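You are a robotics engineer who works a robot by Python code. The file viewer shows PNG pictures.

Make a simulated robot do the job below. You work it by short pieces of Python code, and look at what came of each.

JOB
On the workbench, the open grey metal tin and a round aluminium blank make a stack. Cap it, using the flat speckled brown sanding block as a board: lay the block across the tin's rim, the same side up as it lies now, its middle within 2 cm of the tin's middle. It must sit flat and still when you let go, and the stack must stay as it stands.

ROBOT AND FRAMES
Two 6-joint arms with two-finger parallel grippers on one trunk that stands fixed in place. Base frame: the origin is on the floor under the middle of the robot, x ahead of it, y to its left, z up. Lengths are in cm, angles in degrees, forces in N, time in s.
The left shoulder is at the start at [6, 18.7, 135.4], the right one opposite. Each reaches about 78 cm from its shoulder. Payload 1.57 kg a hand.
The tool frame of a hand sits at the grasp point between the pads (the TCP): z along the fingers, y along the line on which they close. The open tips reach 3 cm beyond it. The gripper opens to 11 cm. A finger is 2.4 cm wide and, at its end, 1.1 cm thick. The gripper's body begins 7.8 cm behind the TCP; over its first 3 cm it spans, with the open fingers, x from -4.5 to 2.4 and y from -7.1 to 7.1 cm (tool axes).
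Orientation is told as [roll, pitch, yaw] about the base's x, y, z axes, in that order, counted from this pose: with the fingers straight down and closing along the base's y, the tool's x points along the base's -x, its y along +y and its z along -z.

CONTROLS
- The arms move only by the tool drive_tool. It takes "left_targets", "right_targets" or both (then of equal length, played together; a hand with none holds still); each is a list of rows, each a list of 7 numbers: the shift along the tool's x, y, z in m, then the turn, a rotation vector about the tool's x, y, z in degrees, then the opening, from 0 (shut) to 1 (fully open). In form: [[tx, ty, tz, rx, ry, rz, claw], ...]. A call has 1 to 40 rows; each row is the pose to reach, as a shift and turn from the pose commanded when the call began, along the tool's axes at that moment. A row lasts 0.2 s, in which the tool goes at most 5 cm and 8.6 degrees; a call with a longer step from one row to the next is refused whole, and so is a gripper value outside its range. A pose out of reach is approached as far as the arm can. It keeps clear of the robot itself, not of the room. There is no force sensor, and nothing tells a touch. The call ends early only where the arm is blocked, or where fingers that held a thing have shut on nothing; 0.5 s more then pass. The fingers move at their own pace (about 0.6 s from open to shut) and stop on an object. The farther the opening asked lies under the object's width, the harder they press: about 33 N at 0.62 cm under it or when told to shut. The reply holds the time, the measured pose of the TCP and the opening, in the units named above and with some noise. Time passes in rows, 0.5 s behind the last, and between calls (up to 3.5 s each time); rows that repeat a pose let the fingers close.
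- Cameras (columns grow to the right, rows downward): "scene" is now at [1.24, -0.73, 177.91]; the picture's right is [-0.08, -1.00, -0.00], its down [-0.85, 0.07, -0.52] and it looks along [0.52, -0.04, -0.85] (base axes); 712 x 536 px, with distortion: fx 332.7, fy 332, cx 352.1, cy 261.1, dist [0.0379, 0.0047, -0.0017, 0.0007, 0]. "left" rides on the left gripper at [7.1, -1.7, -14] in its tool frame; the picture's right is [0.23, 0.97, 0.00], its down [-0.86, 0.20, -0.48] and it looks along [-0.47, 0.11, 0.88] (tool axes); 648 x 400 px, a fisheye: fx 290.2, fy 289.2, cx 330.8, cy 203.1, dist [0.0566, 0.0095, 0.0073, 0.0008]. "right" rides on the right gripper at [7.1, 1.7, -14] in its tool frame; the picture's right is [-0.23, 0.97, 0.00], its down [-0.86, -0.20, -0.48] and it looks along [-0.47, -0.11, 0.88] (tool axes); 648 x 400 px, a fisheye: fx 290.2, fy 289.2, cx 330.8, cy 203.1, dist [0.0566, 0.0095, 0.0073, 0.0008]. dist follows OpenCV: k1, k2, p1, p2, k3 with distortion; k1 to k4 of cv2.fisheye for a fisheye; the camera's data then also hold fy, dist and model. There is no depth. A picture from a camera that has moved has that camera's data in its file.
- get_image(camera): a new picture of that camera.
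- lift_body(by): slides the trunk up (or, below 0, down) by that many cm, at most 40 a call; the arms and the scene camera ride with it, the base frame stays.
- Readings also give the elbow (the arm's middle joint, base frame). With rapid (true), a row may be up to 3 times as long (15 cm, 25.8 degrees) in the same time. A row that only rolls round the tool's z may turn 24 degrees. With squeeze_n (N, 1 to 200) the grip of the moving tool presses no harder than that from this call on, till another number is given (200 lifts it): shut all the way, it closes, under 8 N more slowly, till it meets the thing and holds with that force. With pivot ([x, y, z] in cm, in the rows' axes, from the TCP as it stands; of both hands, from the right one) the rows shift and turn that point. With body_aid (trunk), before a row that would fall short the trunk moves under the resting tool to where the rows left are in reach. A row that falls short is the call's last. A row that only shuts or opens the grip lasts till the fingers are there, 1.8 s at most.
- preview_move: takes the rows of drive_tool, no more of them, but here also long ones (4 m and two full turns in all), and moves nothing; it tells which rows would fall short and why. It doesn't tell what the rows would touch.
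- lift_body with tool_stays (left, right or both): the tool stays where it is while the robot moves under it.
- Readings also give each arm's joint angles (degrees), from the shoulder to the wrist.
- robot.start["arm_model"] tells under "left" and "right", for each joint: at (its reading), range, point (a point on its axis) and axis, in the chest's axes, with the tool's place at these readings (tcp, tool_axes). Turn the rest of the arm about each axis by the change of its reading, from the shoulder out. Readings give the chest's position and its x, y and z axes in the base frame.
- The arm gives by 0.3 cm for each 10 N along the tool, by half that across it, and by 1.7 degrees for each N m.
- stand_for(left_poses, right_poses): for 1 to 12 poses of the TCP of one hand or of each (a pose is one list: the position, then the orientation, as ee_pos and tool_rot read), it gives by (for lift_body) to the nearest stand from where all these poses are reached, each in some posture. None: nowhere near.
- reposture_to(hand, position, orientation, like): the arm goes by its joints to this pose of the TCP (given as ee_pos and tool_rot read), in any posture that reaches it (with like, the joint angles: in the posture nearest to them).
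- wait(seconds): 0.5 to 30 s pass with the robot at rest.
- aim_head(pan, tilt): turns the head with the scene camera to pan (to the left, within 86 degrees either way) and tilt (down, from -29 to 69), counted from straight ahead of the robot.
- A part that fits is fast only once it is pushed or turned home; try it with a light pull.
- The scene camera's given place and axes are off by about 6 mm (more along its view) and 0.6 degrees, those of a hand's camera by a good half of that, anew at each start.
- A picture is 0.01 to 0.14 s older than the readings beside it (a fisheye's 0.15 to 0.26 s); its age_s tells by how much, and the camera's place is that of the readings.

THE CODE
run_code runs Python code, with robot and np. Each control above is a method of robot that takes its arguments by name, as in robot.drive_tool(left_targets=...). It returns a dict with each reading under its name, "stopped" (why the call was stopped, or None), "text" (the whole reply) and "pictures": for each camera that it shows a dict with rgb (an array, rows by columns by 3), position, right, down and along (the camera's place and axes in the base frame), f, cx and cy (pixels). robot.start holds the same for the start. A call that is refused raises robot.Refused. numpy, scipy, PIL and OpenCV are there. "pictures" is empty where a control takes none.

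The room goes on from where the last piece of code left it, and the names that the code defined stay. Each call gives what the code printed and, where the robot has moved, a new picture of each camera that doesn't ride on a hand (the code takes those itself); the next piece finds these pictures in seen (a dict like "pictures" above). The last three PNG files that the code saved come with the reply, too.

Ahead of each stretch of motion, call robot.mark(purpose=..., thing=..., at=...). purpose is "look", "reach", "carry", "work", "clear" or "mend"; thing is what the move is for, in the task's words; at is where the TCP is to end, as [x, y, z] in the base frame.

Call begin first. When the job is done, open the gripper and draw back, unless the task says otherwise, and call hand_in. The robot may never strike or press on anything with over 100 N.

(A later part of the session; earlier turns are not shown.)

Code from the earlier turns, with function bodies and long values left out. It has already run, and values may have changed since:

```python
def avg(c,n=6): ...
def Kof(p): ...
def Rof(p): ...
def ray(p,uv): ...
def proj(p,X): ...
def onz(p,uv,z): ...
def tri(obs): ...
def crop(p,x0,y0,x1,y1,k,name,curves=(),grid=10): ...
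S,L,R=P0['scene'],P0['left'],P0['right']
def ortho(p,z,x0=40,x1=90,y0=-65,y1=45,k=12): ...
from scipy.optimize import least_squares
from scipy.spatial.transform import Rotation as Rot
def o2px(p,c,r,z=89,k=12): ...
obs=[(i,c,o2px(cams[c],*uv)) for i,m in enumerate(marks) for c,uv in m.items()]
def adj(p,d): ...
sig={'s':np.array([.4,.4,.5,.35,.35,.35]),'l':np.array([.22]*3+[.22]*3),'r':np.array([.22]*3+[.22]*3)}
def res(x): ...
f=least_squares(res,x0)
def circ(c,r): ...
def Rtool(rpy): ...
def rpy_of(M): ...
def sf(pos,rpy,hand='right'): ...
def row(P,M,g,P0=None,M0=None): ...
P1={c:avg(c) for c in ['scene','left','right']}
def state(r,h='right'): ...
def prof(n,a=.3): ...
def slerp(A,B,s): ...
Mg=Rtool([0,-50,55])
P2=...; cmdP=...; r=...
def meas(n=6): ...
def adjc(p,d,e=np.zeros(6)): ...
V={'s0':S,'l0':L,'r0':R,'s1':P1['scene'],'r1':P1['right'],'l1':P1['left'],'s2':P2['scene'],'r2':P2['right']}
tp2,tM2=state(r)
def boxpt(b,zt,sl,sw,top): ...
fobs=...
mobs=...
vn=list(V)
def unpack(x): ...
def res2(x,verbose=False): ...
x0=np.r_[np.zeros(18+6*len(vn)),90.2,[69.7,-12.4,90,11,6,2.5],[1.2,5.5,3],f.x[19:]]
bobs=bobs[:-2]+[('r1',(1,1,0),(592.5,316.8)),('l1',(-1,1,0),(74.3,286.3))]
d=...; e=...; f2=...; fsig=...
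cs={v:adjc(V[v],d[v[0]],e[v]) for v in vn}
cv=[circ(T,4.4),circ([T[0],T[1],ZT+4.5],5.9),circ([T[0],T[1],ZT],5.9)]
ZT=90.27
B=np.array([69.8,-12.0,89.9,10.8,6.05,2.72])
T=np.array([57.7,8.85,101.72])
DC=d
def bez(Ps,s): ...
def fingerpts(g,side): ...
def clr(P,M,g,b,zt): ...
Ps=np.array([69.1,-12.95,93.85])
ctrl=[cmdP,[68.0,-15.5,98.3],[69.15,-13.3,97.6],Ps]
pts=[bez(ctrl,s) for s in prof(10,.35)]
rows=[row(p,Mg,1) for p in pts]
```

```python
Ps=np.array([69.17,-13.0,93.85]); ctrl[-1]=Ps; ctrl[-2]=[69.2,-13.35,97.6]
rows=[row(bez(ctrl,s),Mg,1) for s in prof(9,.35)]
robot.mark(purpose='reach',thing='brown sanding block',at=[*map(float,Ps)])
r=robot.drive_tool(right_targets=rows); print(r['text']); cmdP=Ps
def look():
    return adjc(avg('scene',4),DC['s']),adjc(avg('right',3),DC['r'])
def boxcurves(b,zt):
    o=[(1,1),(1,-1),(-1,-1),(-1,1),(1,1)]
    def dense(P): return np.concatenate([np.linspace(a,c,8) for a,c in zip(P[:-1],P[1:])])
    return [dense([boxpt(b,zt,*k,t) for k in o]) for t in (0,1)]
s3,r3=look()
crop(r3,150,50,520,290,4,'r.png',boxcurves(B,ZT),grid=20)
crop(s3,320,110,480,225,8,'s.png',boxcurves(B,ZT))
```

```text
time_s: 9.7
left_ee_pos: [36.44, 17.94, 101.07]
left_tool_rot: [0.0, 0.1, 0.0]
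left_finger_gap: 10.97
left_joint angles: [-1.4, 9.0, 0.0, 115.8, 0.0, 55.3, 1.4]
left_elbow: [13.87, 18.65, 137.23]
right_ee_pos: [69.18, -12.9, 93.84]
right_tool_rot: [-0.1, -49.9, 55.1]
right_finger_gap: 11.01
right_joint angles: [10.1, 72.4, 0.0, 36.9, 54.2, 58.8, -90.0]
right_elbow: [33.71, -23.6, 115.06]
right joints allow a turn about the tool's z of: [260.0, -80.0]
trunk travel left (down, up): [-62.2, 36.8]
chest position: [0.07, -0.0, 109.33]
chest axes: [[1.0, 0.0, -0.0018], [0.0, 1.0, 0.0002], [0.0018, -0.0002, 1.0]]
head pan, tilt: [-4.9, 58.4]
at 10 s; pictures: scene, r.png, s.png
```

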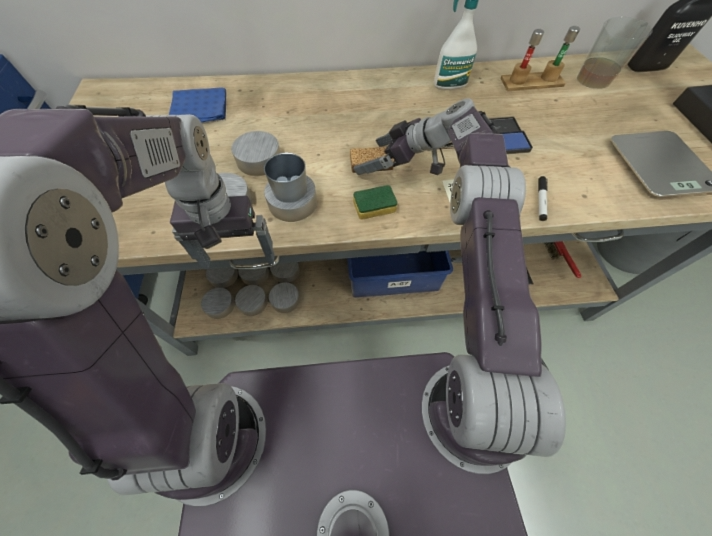

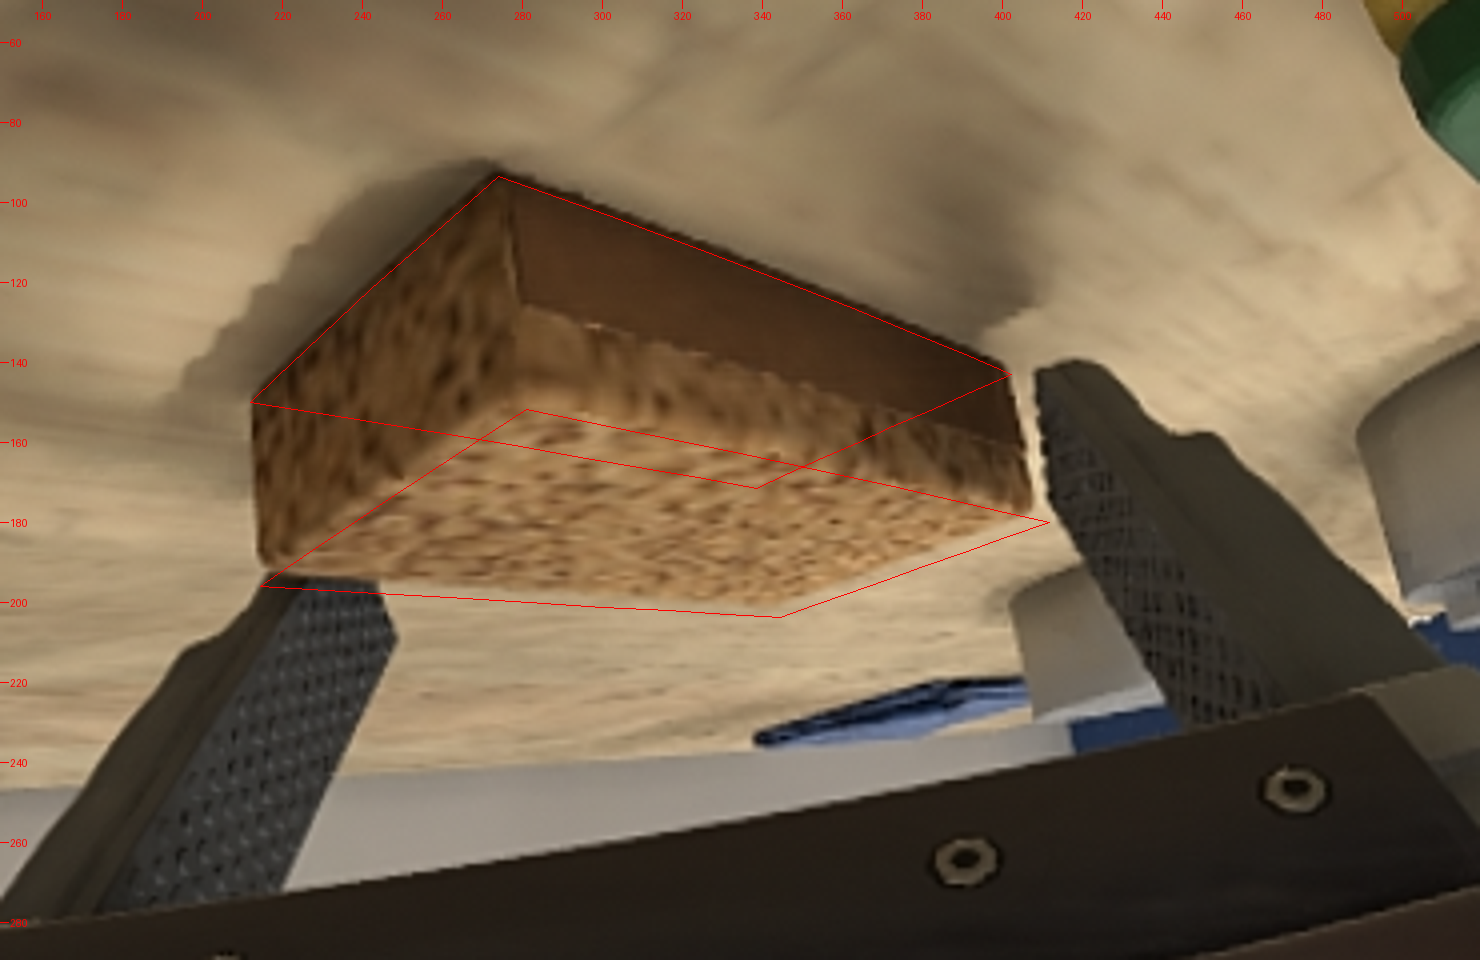

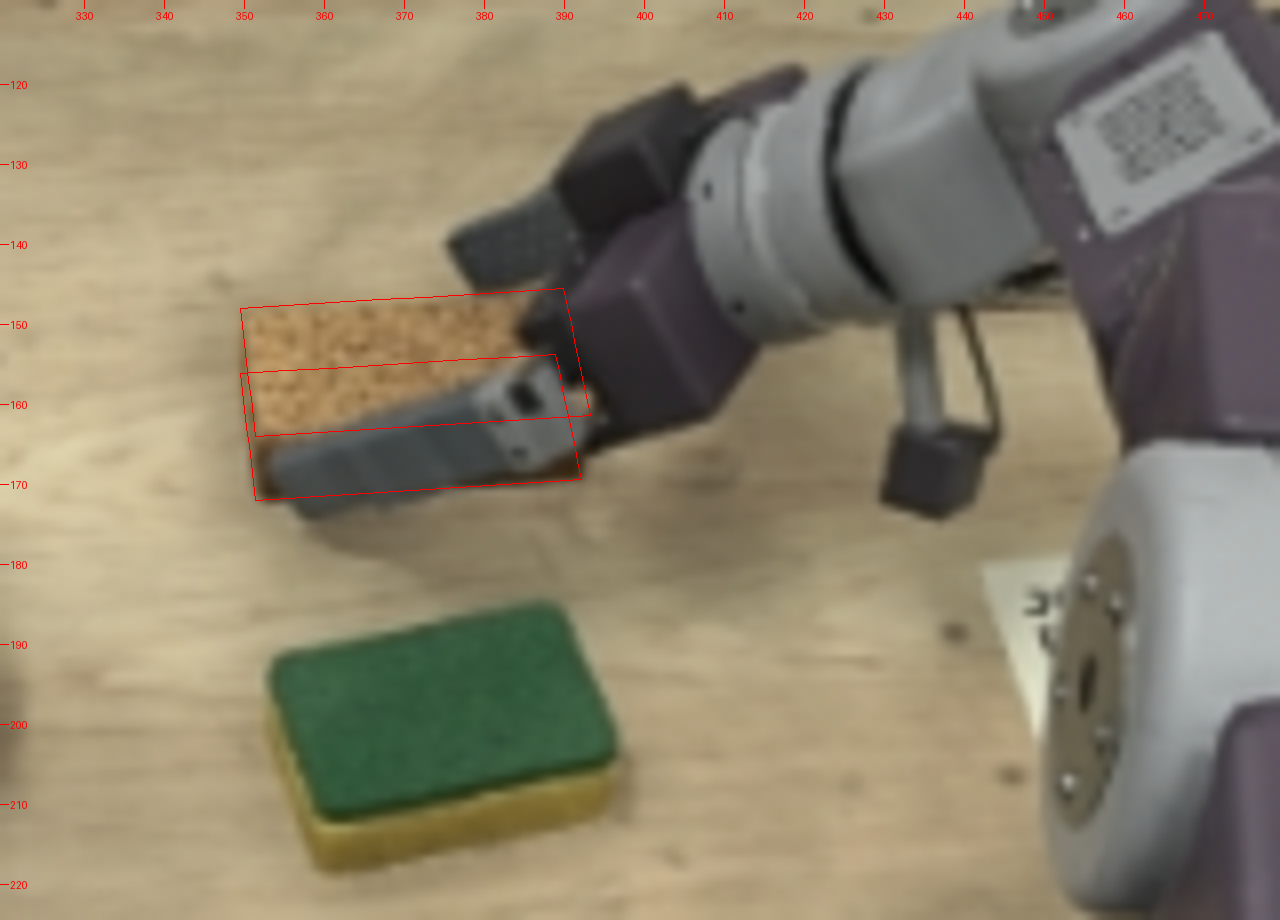

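```python
Pc=Ps+[0,0,-.3]
gs=[10.2,9.2,8.2,7.2,6.2,5.0]
rows=[row(Ps+(Pc-Ps)*min(1,(i+1)/4),Mg,g/11) for i,g in enumerate(gs)]
robot.mark(purpose='reach',thing='brown sanding block',at=[*map(float,Pc)])
r=robot.drive_tool(right_targets=rows,squeeze_n=20); print(r['text']); cmdP=Pc
s4,r4=look()
B[5]=2.6; B2=B.copy(); B2[2]=55
crop(r4,150,50,520,290,4,'r.png',boxcurves(B2,ZT),grid=20)
crop(s4,320,110,480,225,8,'s.png',boxcurves(B2,ZT))
```

```text
time_s: 12.9
left_ee_pos: [36.43, 17.94, 101.07]
left_tool_rot: [0.0, 0.1, 0.0]
left_finger_gap: 10.97
left_joint angles: [-1.4, 9.0, 0.0, 115.7, 0.0, 55.3, 1.4]
left_elbow: [13.92, 18.42, 137.39]
right_ee_pos: [69.07, -12.91, 93.56]
right_tool_rot: [0.0, -50.0, 55.2]
right_finger_gap: 6.15
right_joint angles: [10.2, 73.7, 0.0, 34.9, 53.8, 59.5, -89.3]
right_elbow: [33.91, -24.07, 114.31]
right joints allow a turn about the tool's z of: [260.0, -80.0]
trunk travel left (down, up): [-62.2, 36.8]
chest position: [0.06, -0.0, 109.33]
chest axes: [[1.0, 0.0, -0.0016], [0.0, 1.0, 0.0002], [0.0016, -0.0002, 1.0]]
head pan, tilt: [-4.9, 58.4]
at 13 s; pictures: scene, r.png, s.png
```

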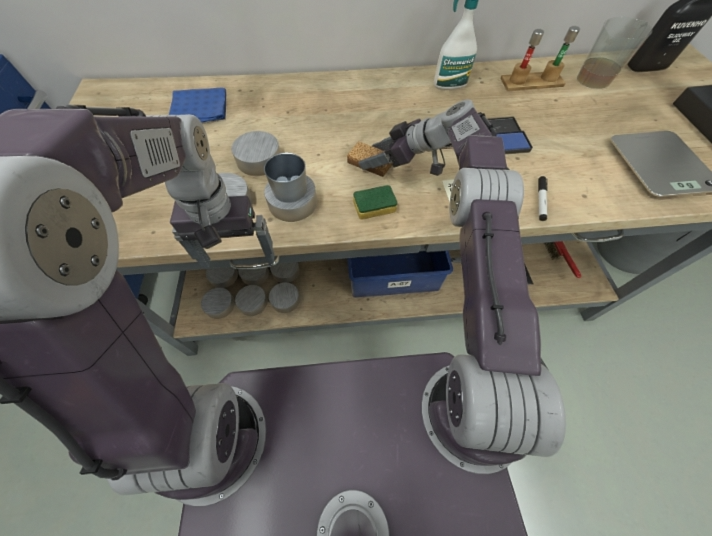

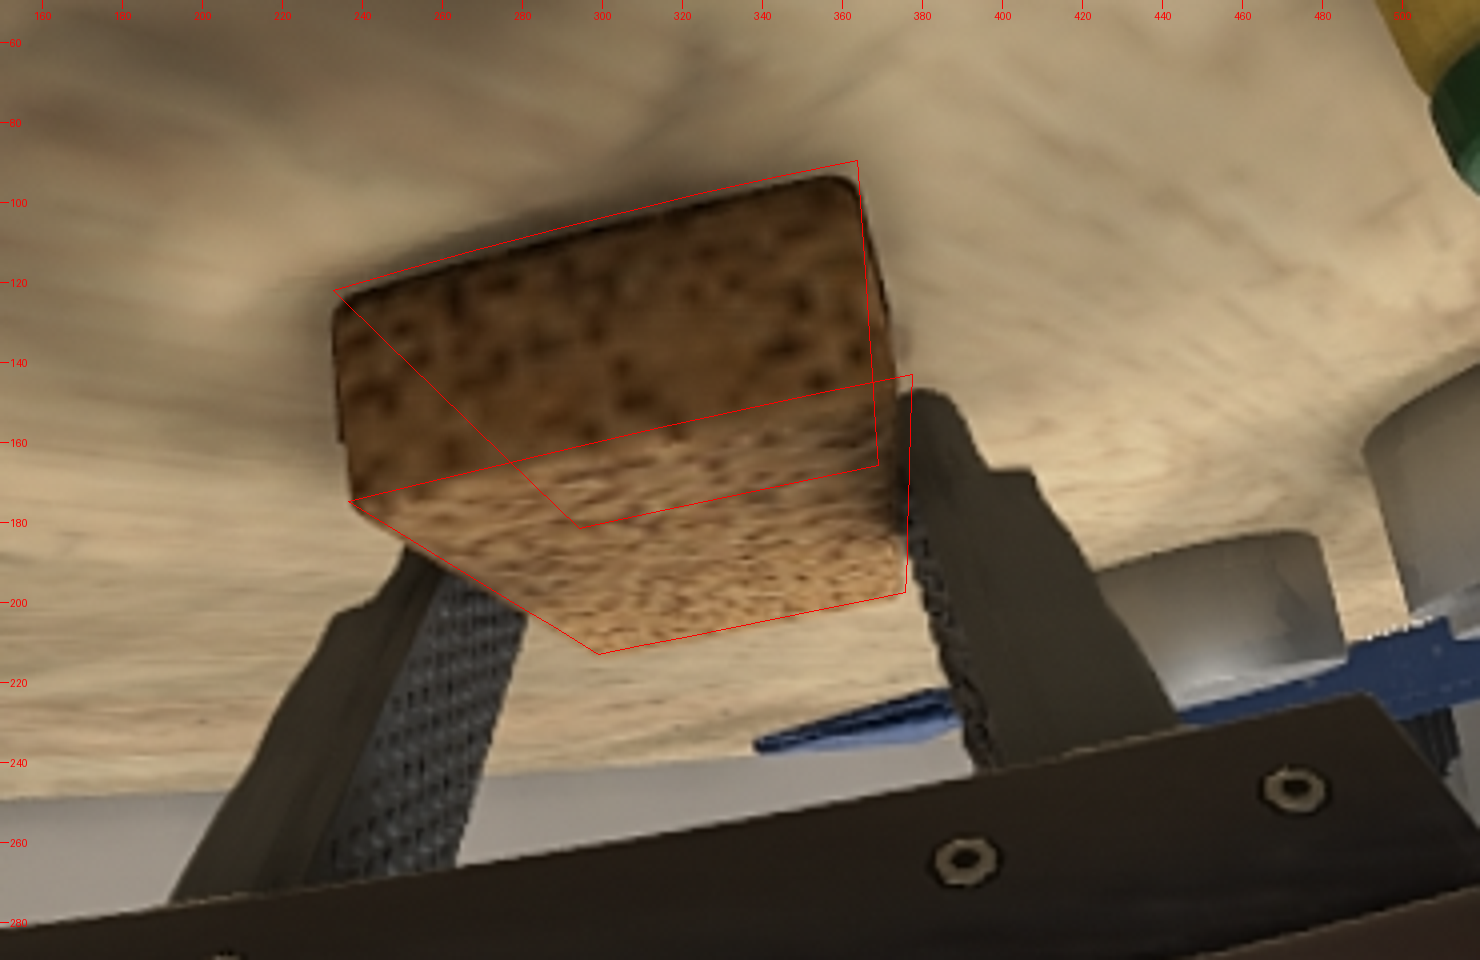

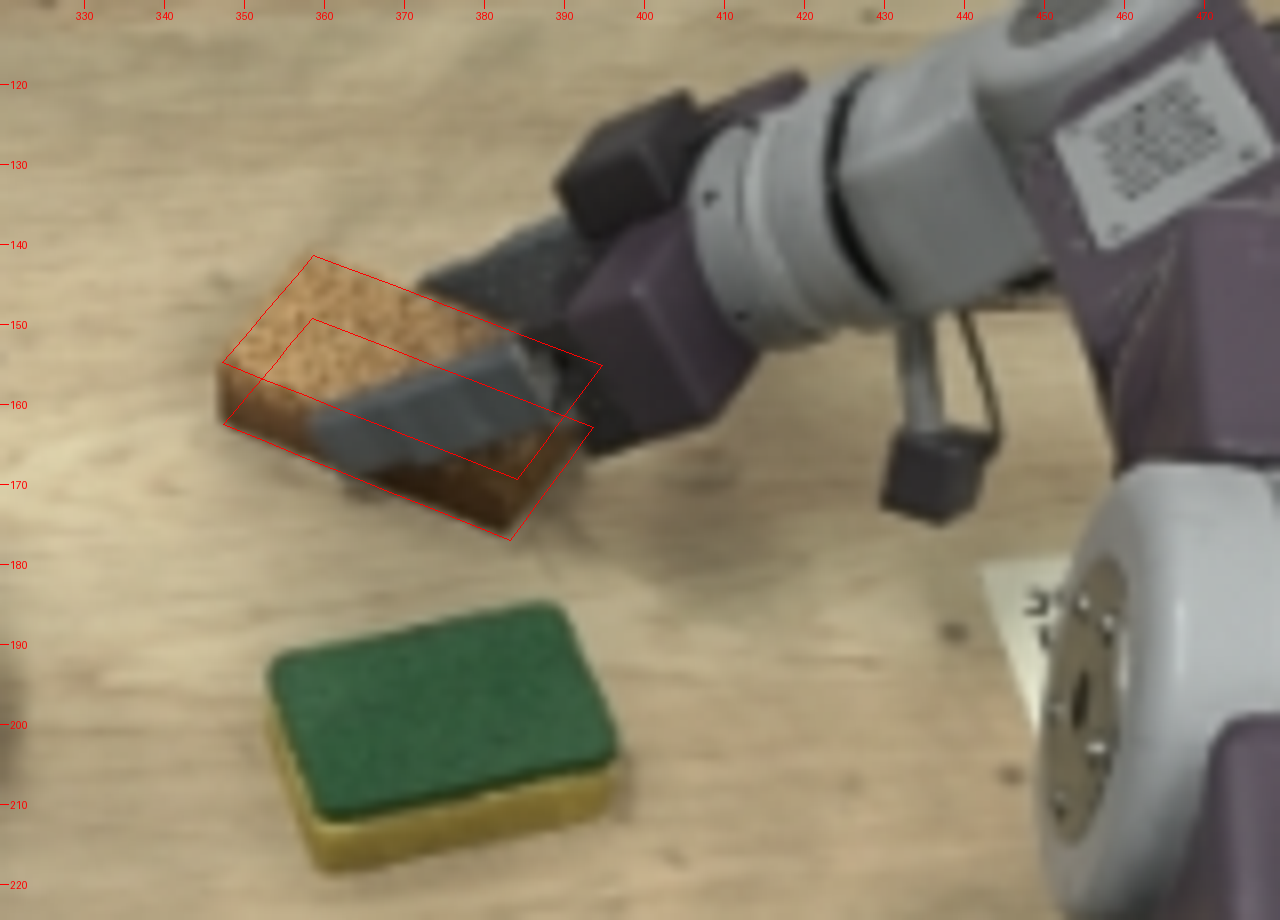

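```python
tp,tM=state(r)
off=np.array([69.87,-11.82,ZT])-tp; print(off)
Pl=T-off; Ph=Pl+[0,0,1.5]
ctrl=[cmdP,[68.9,-12.7,101],[66,-8,109],[58.5,5.0,110],Ph]
ss=np.linspace(0,1,200); Q=np.array([bez(ctrl,s) for s in ss]); al=np.r_[0,np.cumsum(np.linalg.norm(np.diff(Q,axis=0),axis=1))]
pts=[bez(ctrl,np.interp(s*al[-1],al,ss)) for s in prof(15,.3)]
ok=True
for p in pts:
    dd=np.linalg.norm((p+off-T)[:2]); h=(p+off-T)[2]; print(p.round(1),round(dd,1),round(h,1))
    if dd<14 and h<1.4: ok=False
G=5/11
rows=[row(p,Mg,G) for p in pts]
pv=robot.preview_move(right_targets=rows)['text']; print(pv,ok)
if ok and 'every row' in pv:
    robot.mark(purpose='carry',thing='brown sanding block',at=[*map(float,Pl)])
    r=robot.drive_tool(right_targets=rows); print(r['text']); cmdP=Ph
    s5,r5=look(); tp,tM=state(r)
    B3=np.r_[(tp+off)[:2],55,10.7,6.05,2.6]; cv=boxcurves(B3,(tp+off)[2])+[circ(T,4.4)]
    crop(r5,150,20,520,270,4,'r.png',cv,grid=20)
    crop(s5,230,100,390,225,8,'s.png',cv)
```

```text
[ 0.8   1.09 -3.29]
[ 69.2 -13.   93.9] 24.1 -11.1
[ 69.1 -12.9  94.9] 24.0 -10.1
[ 68.9 -12.6  96.5] 23.6 -8.5
[ 68.5 -11.9  98.8] 22.8 -6.3
[ 67.6 -10.5 101.3] 21.2 -3.7
[ 66.5  -8.7 103.5] 19.1 -1.5
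[ 65.3  -6.6 105.3] 16.6 0.3
[ 63.9  -4.3 106.6] 13.9 1.6
[ 62.4  -1.8 107.6] 11.0 2.6
[ 60.9   0.8 108.1] 8.0 3.1
[ 59.4   3.4 108.2] 5.0 3.2
[ 58.2   5.4 107.9] 2.7 2.8
[ 57.4   6.8 107.3] 1.1 2.3
[ 57.    7.6 106.7] 0.2 1.7
[ 56.9   7.8 106.5] 0.0 1.5
every row is in reach True
time_s: 16.4
left_ee_pos: [36.52, 17.98, 101.19]
left_tool_rot: [0.0, 0.1, 0.0]
left_finger_gap: 10.97
left_joint angles: [-1.4, 9.1, 0.0, 115.6, 0.0, 55.3, 1.4]
left_elbow: [13.92, 18.42, 137.39]
right_ee_pos: [56.82, 7.97, 106.52]
right_tool_rot: [0.1, -49.8, 55.0]
right_finger_gap: 6.15
right_joint angles: [-15.9, 32.4, 0.0, 87.1, 60.8, 33.6, -83.9]
right_elbow: [23.42, -13.69, 131.43]
right joints allow a turn about the tool's z of: [250.0, -90.0]
trunk travel left (down, up): [-62.2, 36.8]
chest position: [0.23, -0.11, 109.39]
chest axes: [[1.0, 0.0, -0.0014], [0.0, 1.0, -0.0004], [0.0014, 0.0004, 1.0]]
head pan, tilt: [-4.9, 58.4]
at 16 s; pictures: scene, r.png, s.png
```

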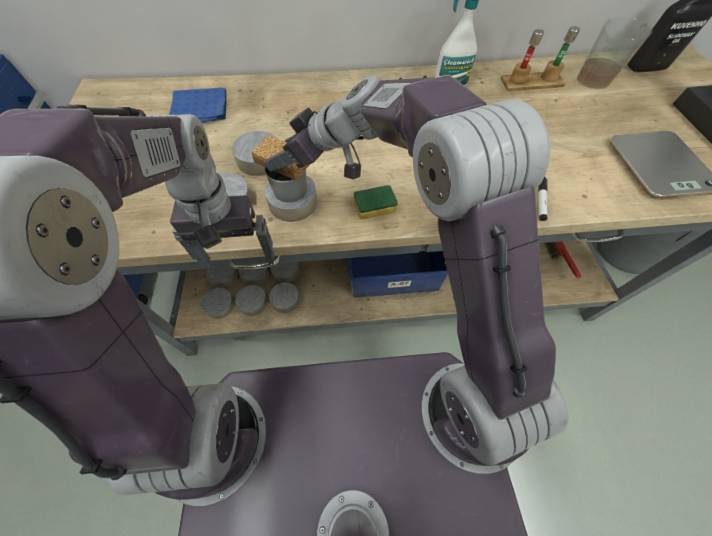

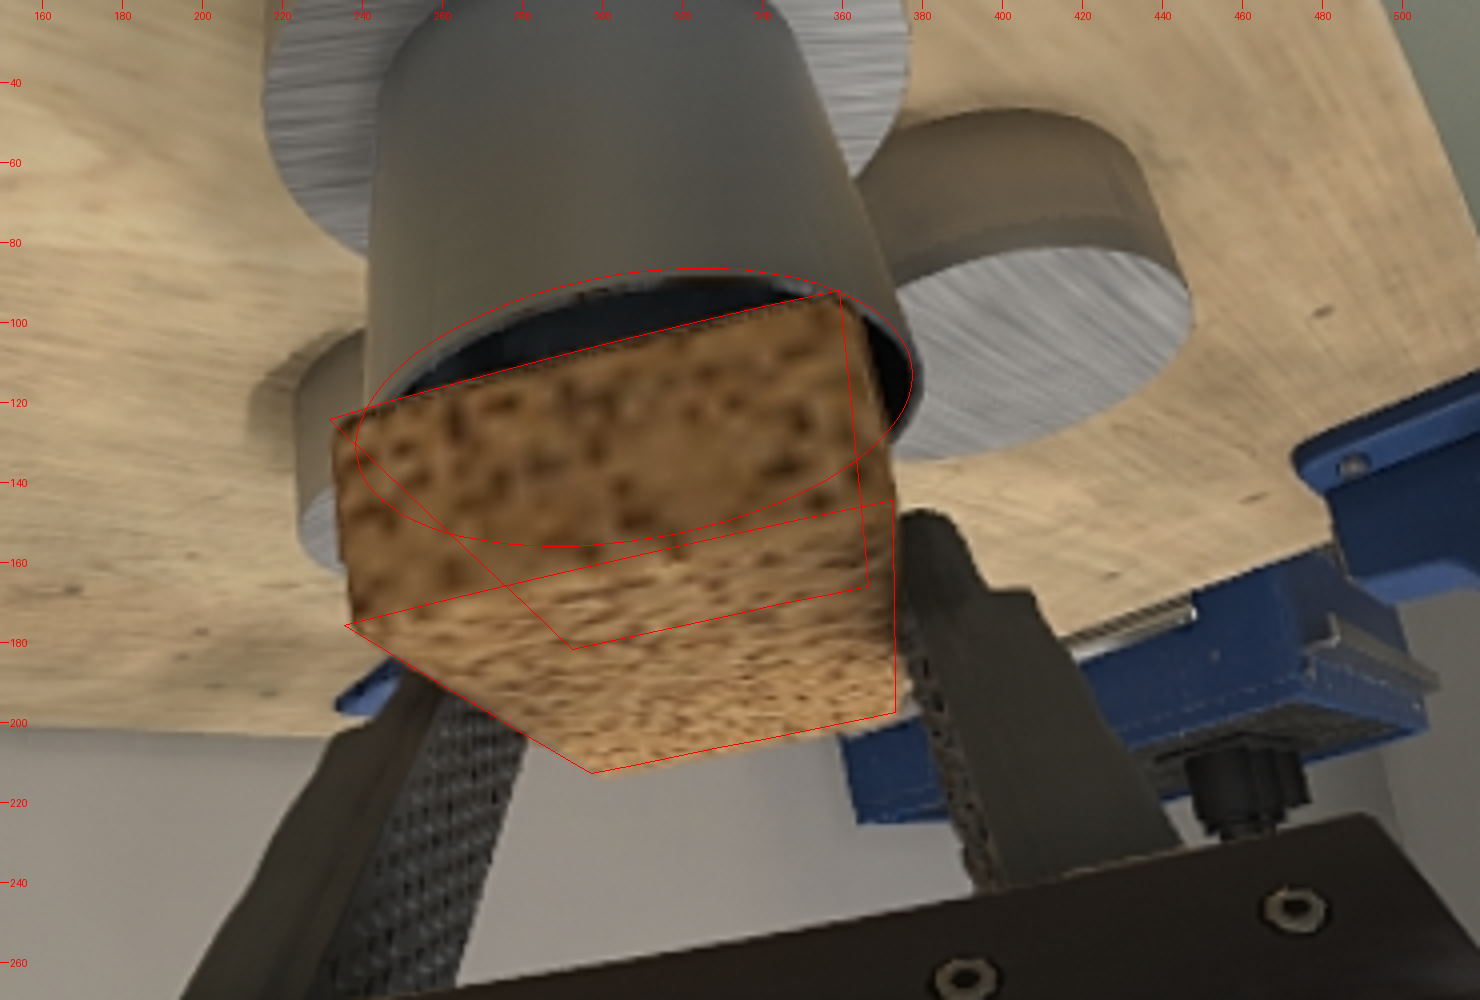

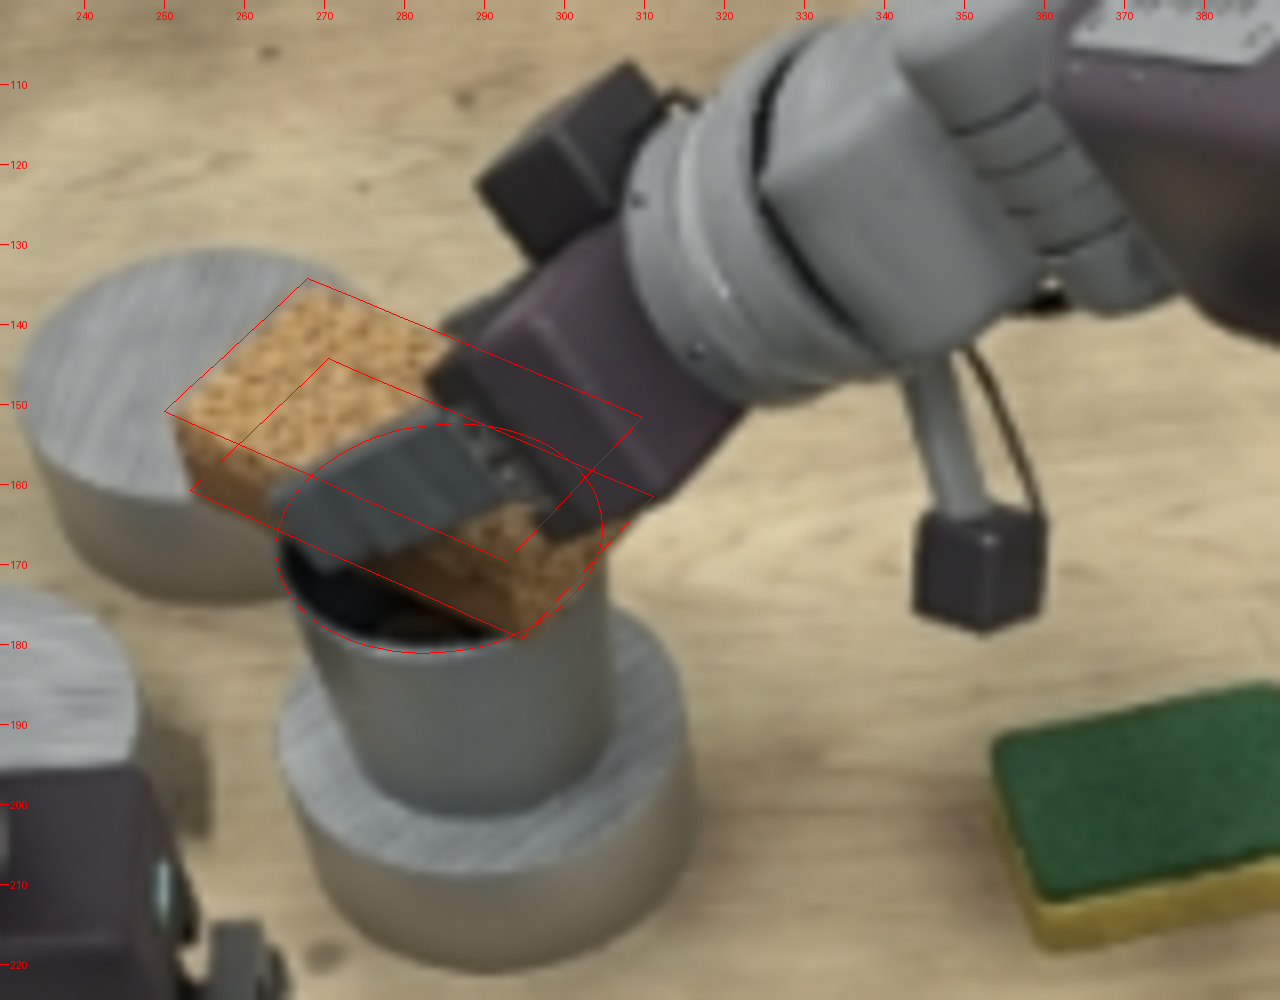

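```python
Pd=cmdP+[0.03,-0.12,-1.53]
rows=[row(cmdP+(Pd-cmdP)*s,Mg,G) for s in [.3,.65,.9,1]]
robot.mark(purpose='carry',thing='brown sanding block',at=[*map(float,Pd)])
r=robot.drive_tool(right_targets=rows); print(r['text']); cmdP=Pd
s6,r6=look(); tp,tM=state(r)
B3=np.r_[(tp+off)[:2],55,10.7,6.05,2.6]; cv=boxcurves(B3,(tp+off)[2])+[circ(T,4.4)]
print(tp+off)
crop(r6,150,20,520,270,4,'r.png',cv,grid=20)
crop(s6,230,100,390,225,8,'s.png')
```

```text
time_s: 17.4
left_ee_pos: [36.47, 17.99, 101.21]
left_tool_rot: [0.0, 0.1, 0.0]
left_finger_gap: 10.97
left_joint angles: [-1.4, 9.1, 0.0, 115.7, 0.0, 55.3, 1.4]
left_elbow: [13.92, 18.42, 137.39]
right_ee_pos: [56.9, 7.91, 105.29]
right_tool_rot: [-0.2, -50.1, 55.2]
right_finger_gap: 6.15
right_joint angles: [-15.7, 33.5, 0.0, 88.5, 64.6, 32.5, -88.6]
right_elbow: [23.87, -13.67, 131.64]
right joints allow a turn about the tool's z of: [260.0, -80.0]
trunk travel left (down, up): [-62.2, 36.8]
chest position: [0.03, 0.26, 109.36]
chest axes: [[1.0, 0.0, -0.0008], [0.0, 1.0, -0.0005], [0.0008, 0.0005, 1.0]]
head pan, tilt: [-4.9, 58.4]
[ 57.7   9.  102. ]
at 17 s; pictures: scene, r.png, s.png
```

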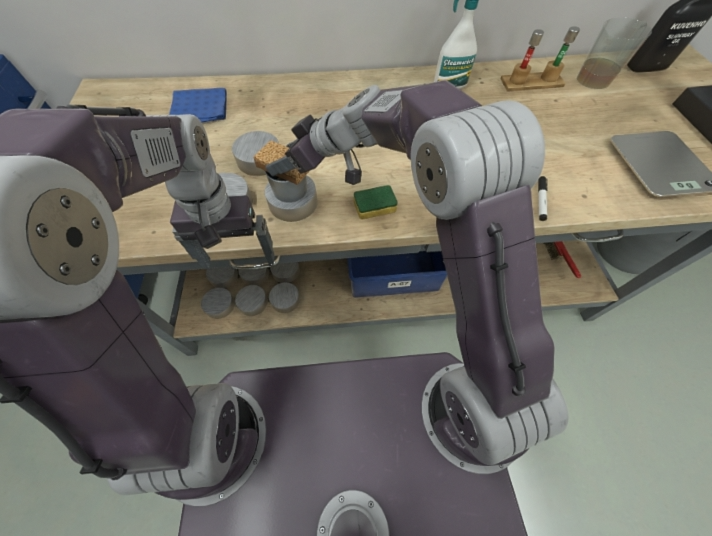

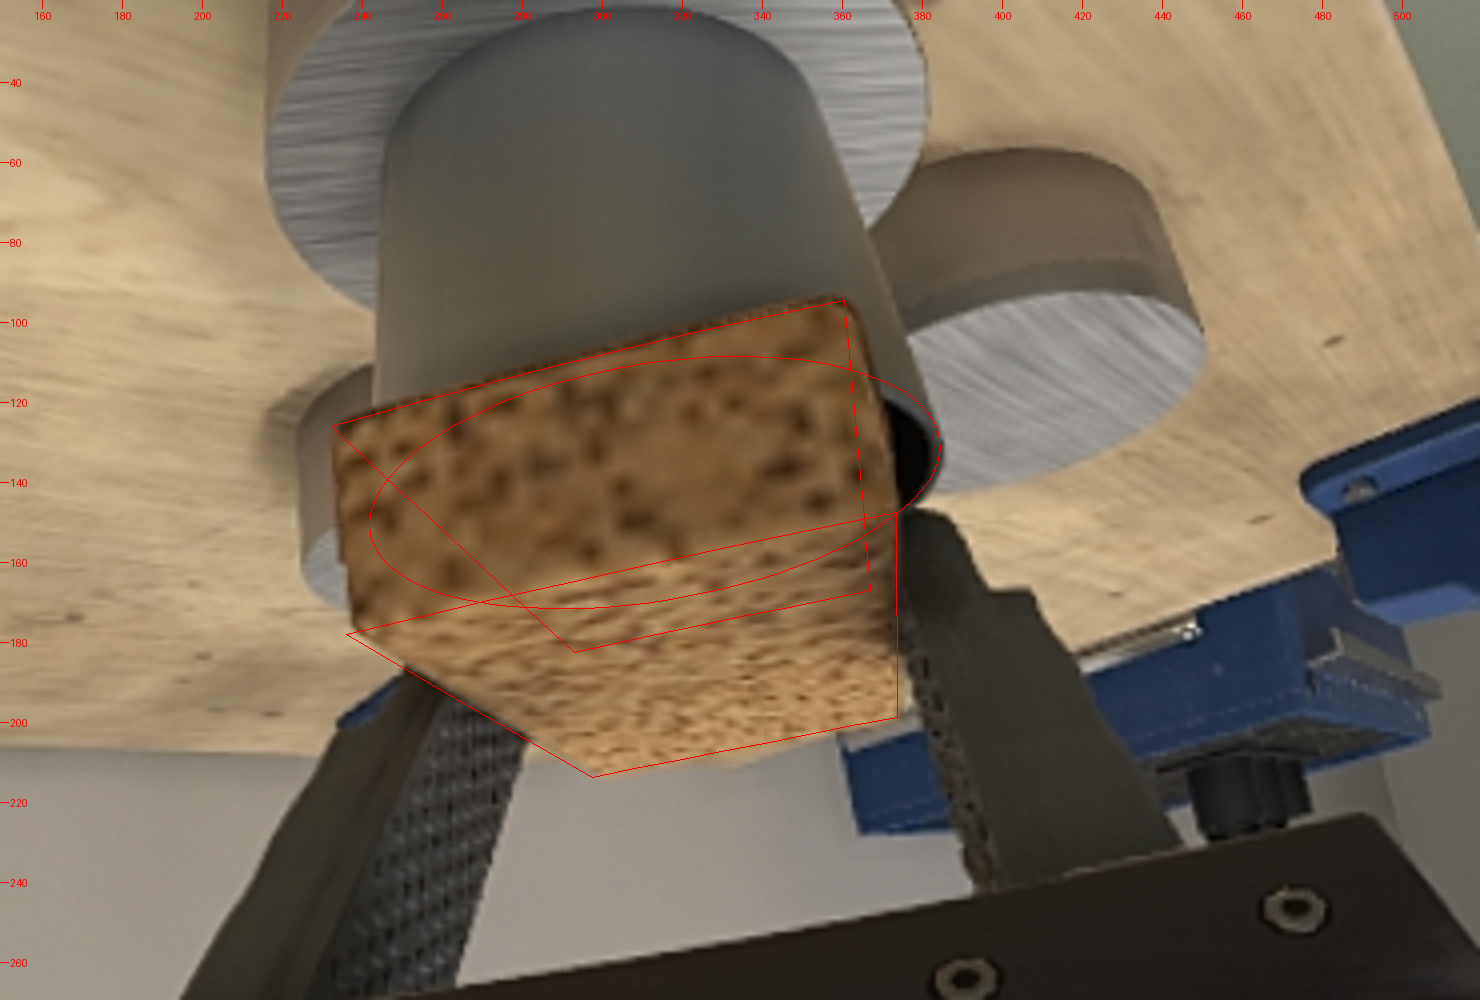

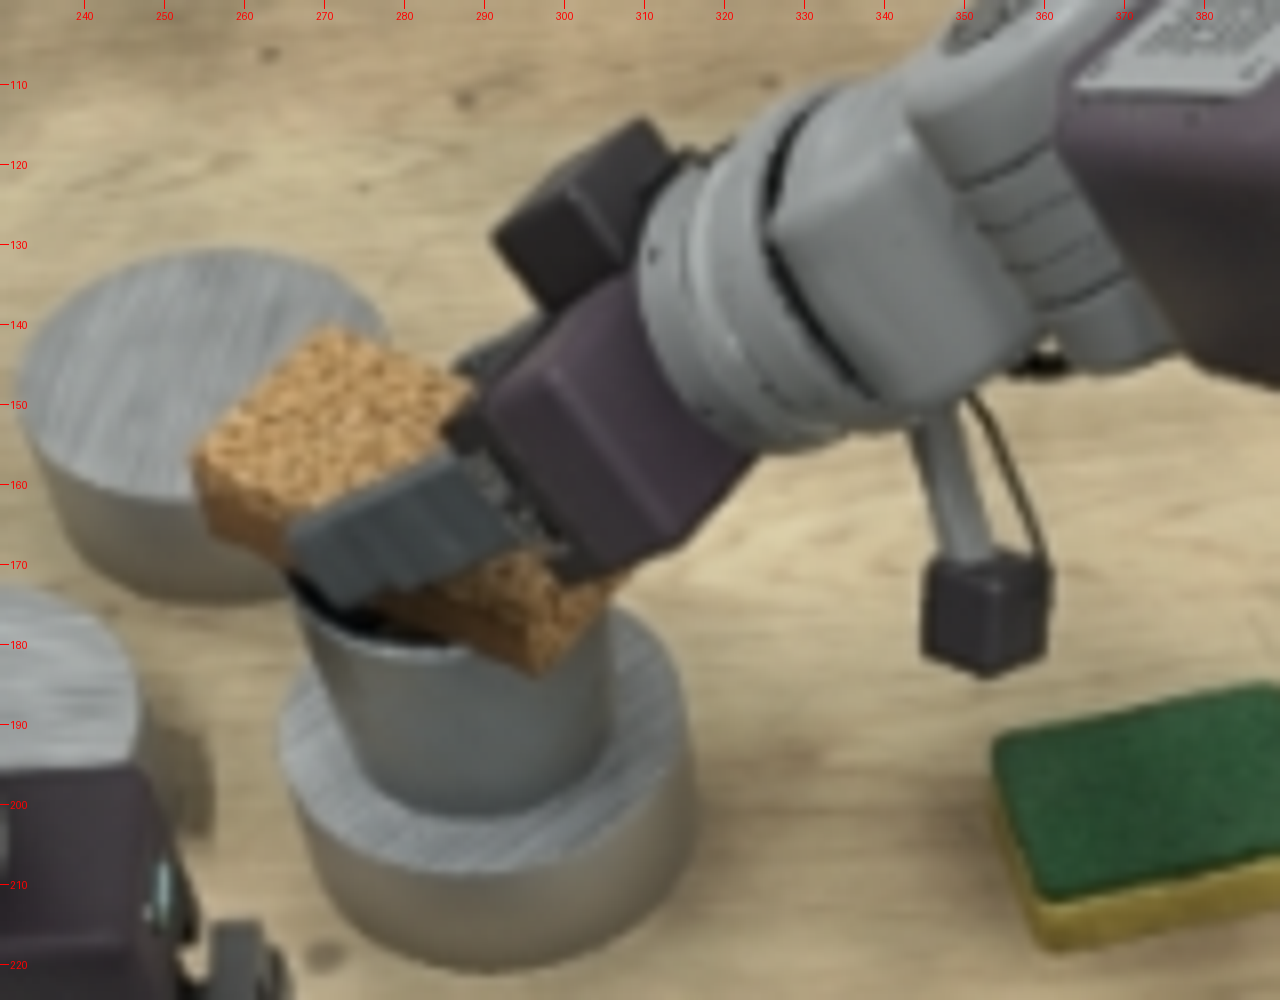

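```python
ah=np.array([np.cos(np.radians(55)),np.sin(np.radians(55)),0])
P1_=cmdP+[0,0,.2]; Pe=P1_-9*ah+[0,0,9]
rows=[row(cmdP+[0,0,.1],Mg,6.8/11),row(P1_,Mg,8.2/11),row(P1_+[0,0,.1],Mg,9.8/11)]
rows+=[row(bez([P1_+[0,0,.1],P1_-2*ah+[0,0,5],Pe],s),Mg,1) for s in prof(8,.4)]
pv=robot.preview_move(right_targets=rows)['text']; print(pv)
if 'every row' in pv:
    robot.mark(purpose='clear',thing='brown sanding block',at=[*map(float,Pe)])
    r=robot.drive_tool(right_targets=rows); print(r['text']); cmdP=Pe
    s7,r7=look()
    B3=np.r_[T[:2],55,10.7,6.05,2.6]; cv=boxcurves(B3,101.8)+[circ(T,4.4)]
    crop(r7,150,0,520,250,4,'r.png',cv,grid=20)
    crop(s7,230,110,370,225,8,'s.png',cv)
    crop(s7,230,110,370,225,8,'t.png')
```

```text
every row is in reach
time_s: 20.7
left_ee_pos: [36.52, 17.96, 101.19]
left_tool_rot: [0.0, 0.1, 0.0]
left_finger_gap: 10.97
left_joint angles: [-1.4, 9.1, 0.0, 115.6, 0.0, 55.3, 1.4]
left_elbow: [13.92, 18.42, 137.39]
right_ee_pos: [51.57, 0.4, 114.24]
right_tool_rot: [0.2, -49.8, 55.0]
right_finger_gap: 11.0
right_joint angles: [-6.3, 14.9, 0.0, 96.7, 54.2, 45.1, -80.7]
right_elbow: [16.6, -17.81, 136.1]
right joints allow a turn about the tool's z of: [250.0, -90.0]
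trunk travel left (down, up): [-62.2, 36.8]
chest position: [0.05, 0.22, 109.34]
chest axes: [[1.0, 0.0, -0.001], [0.0, 1.0, -0.0002], [0.001, 0.0002, 1.0]]
head pan, tilt: [-4.9, 58.4]
at 21 s; pictures: scene, r.png, s.png, t.png
```

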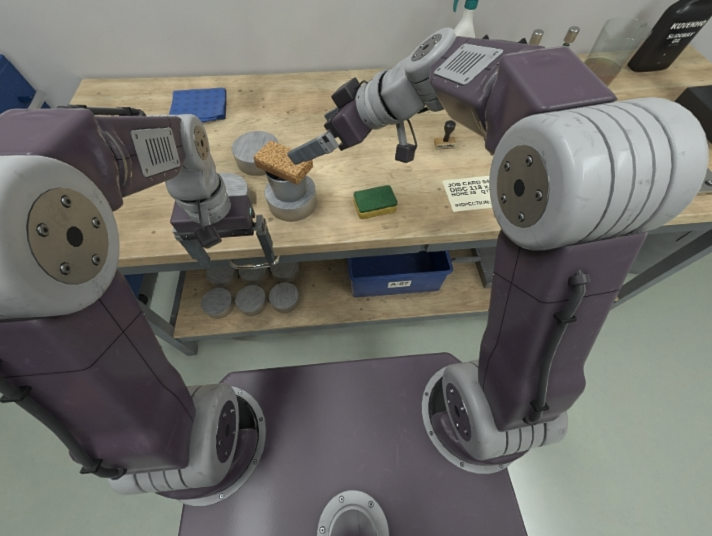

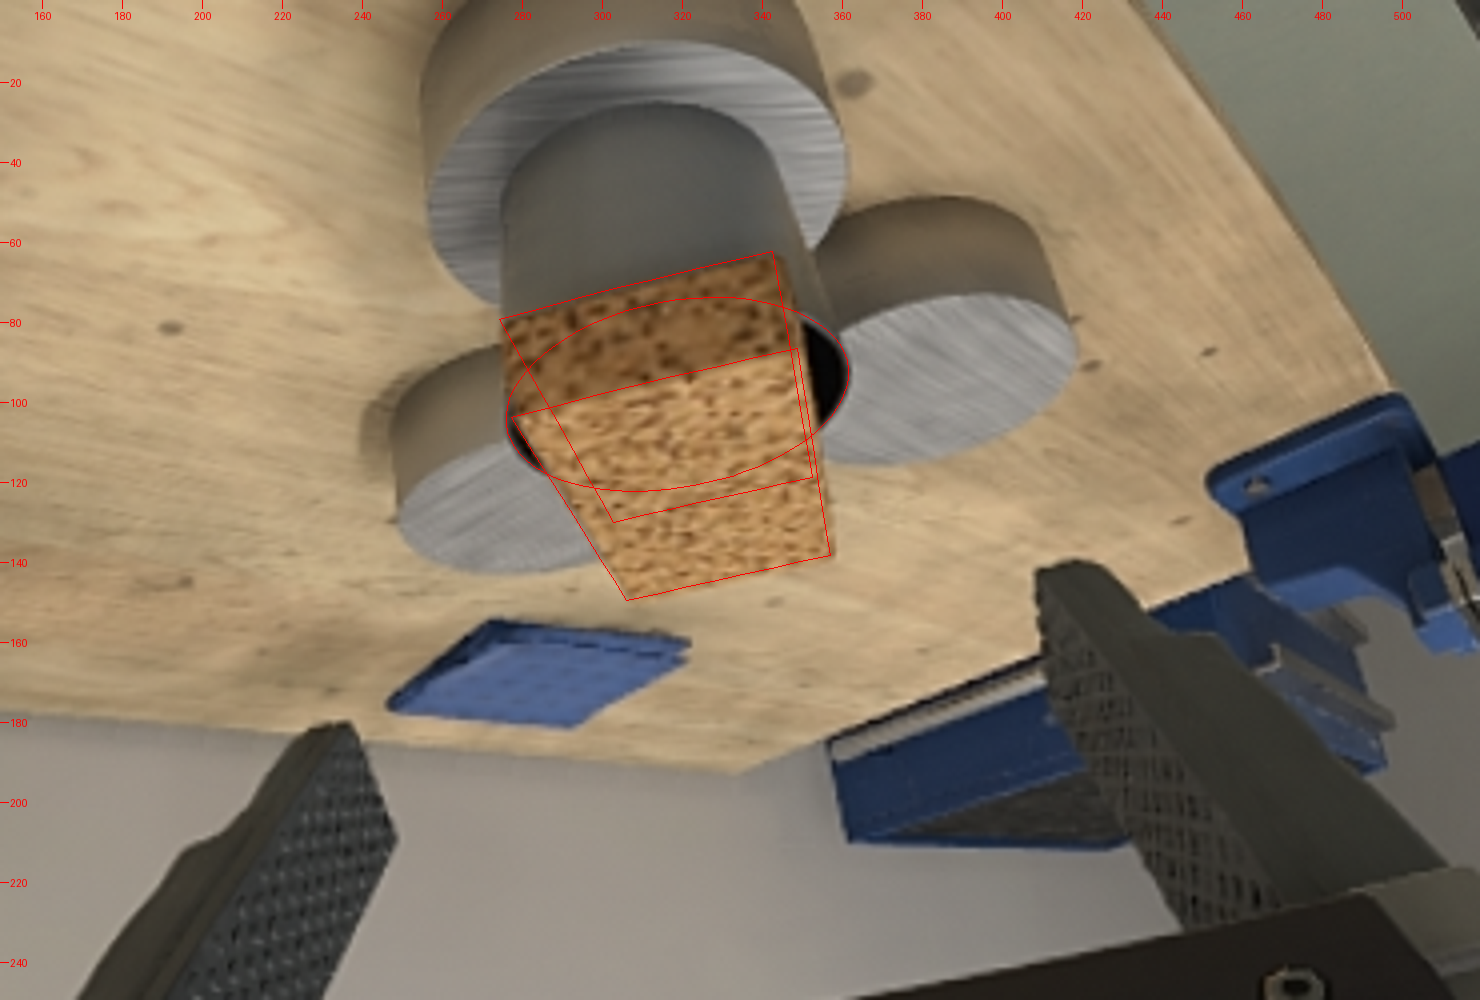

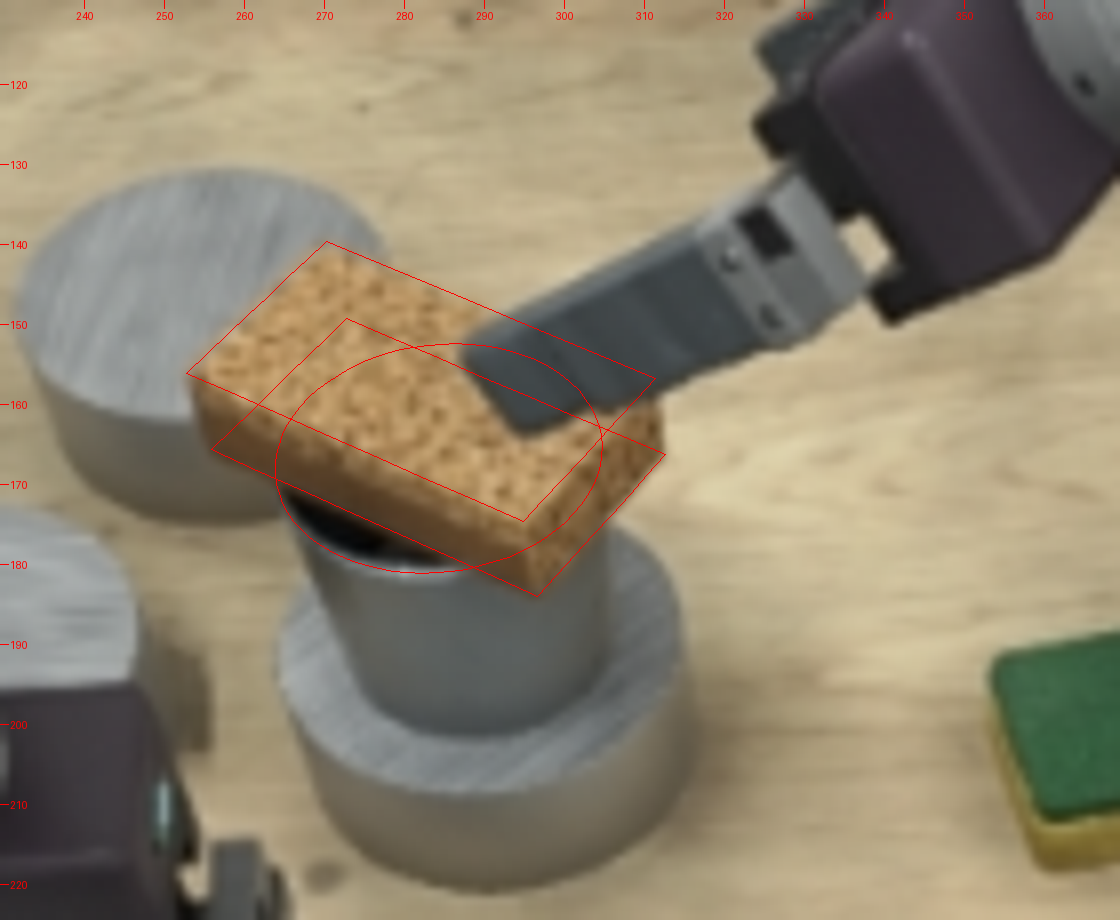

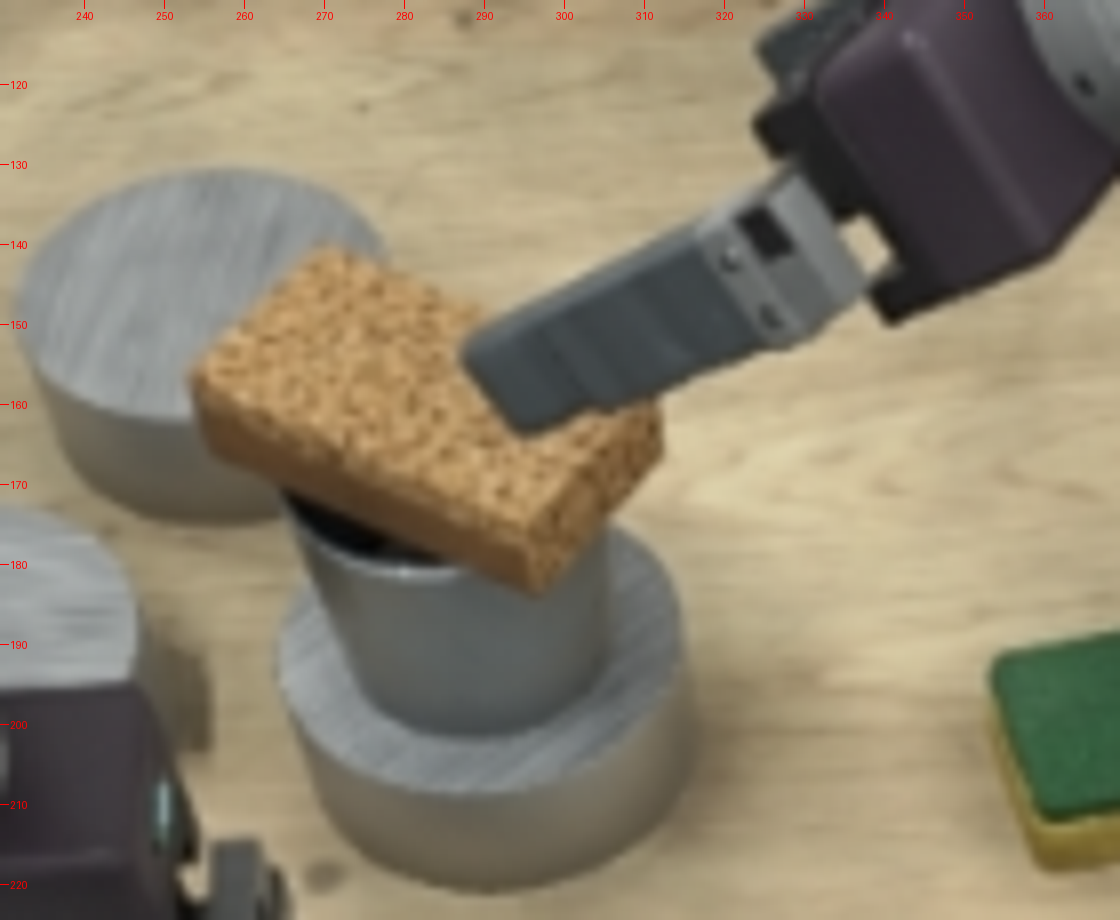

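Request:
hand_in()

```text
Handed in.
```

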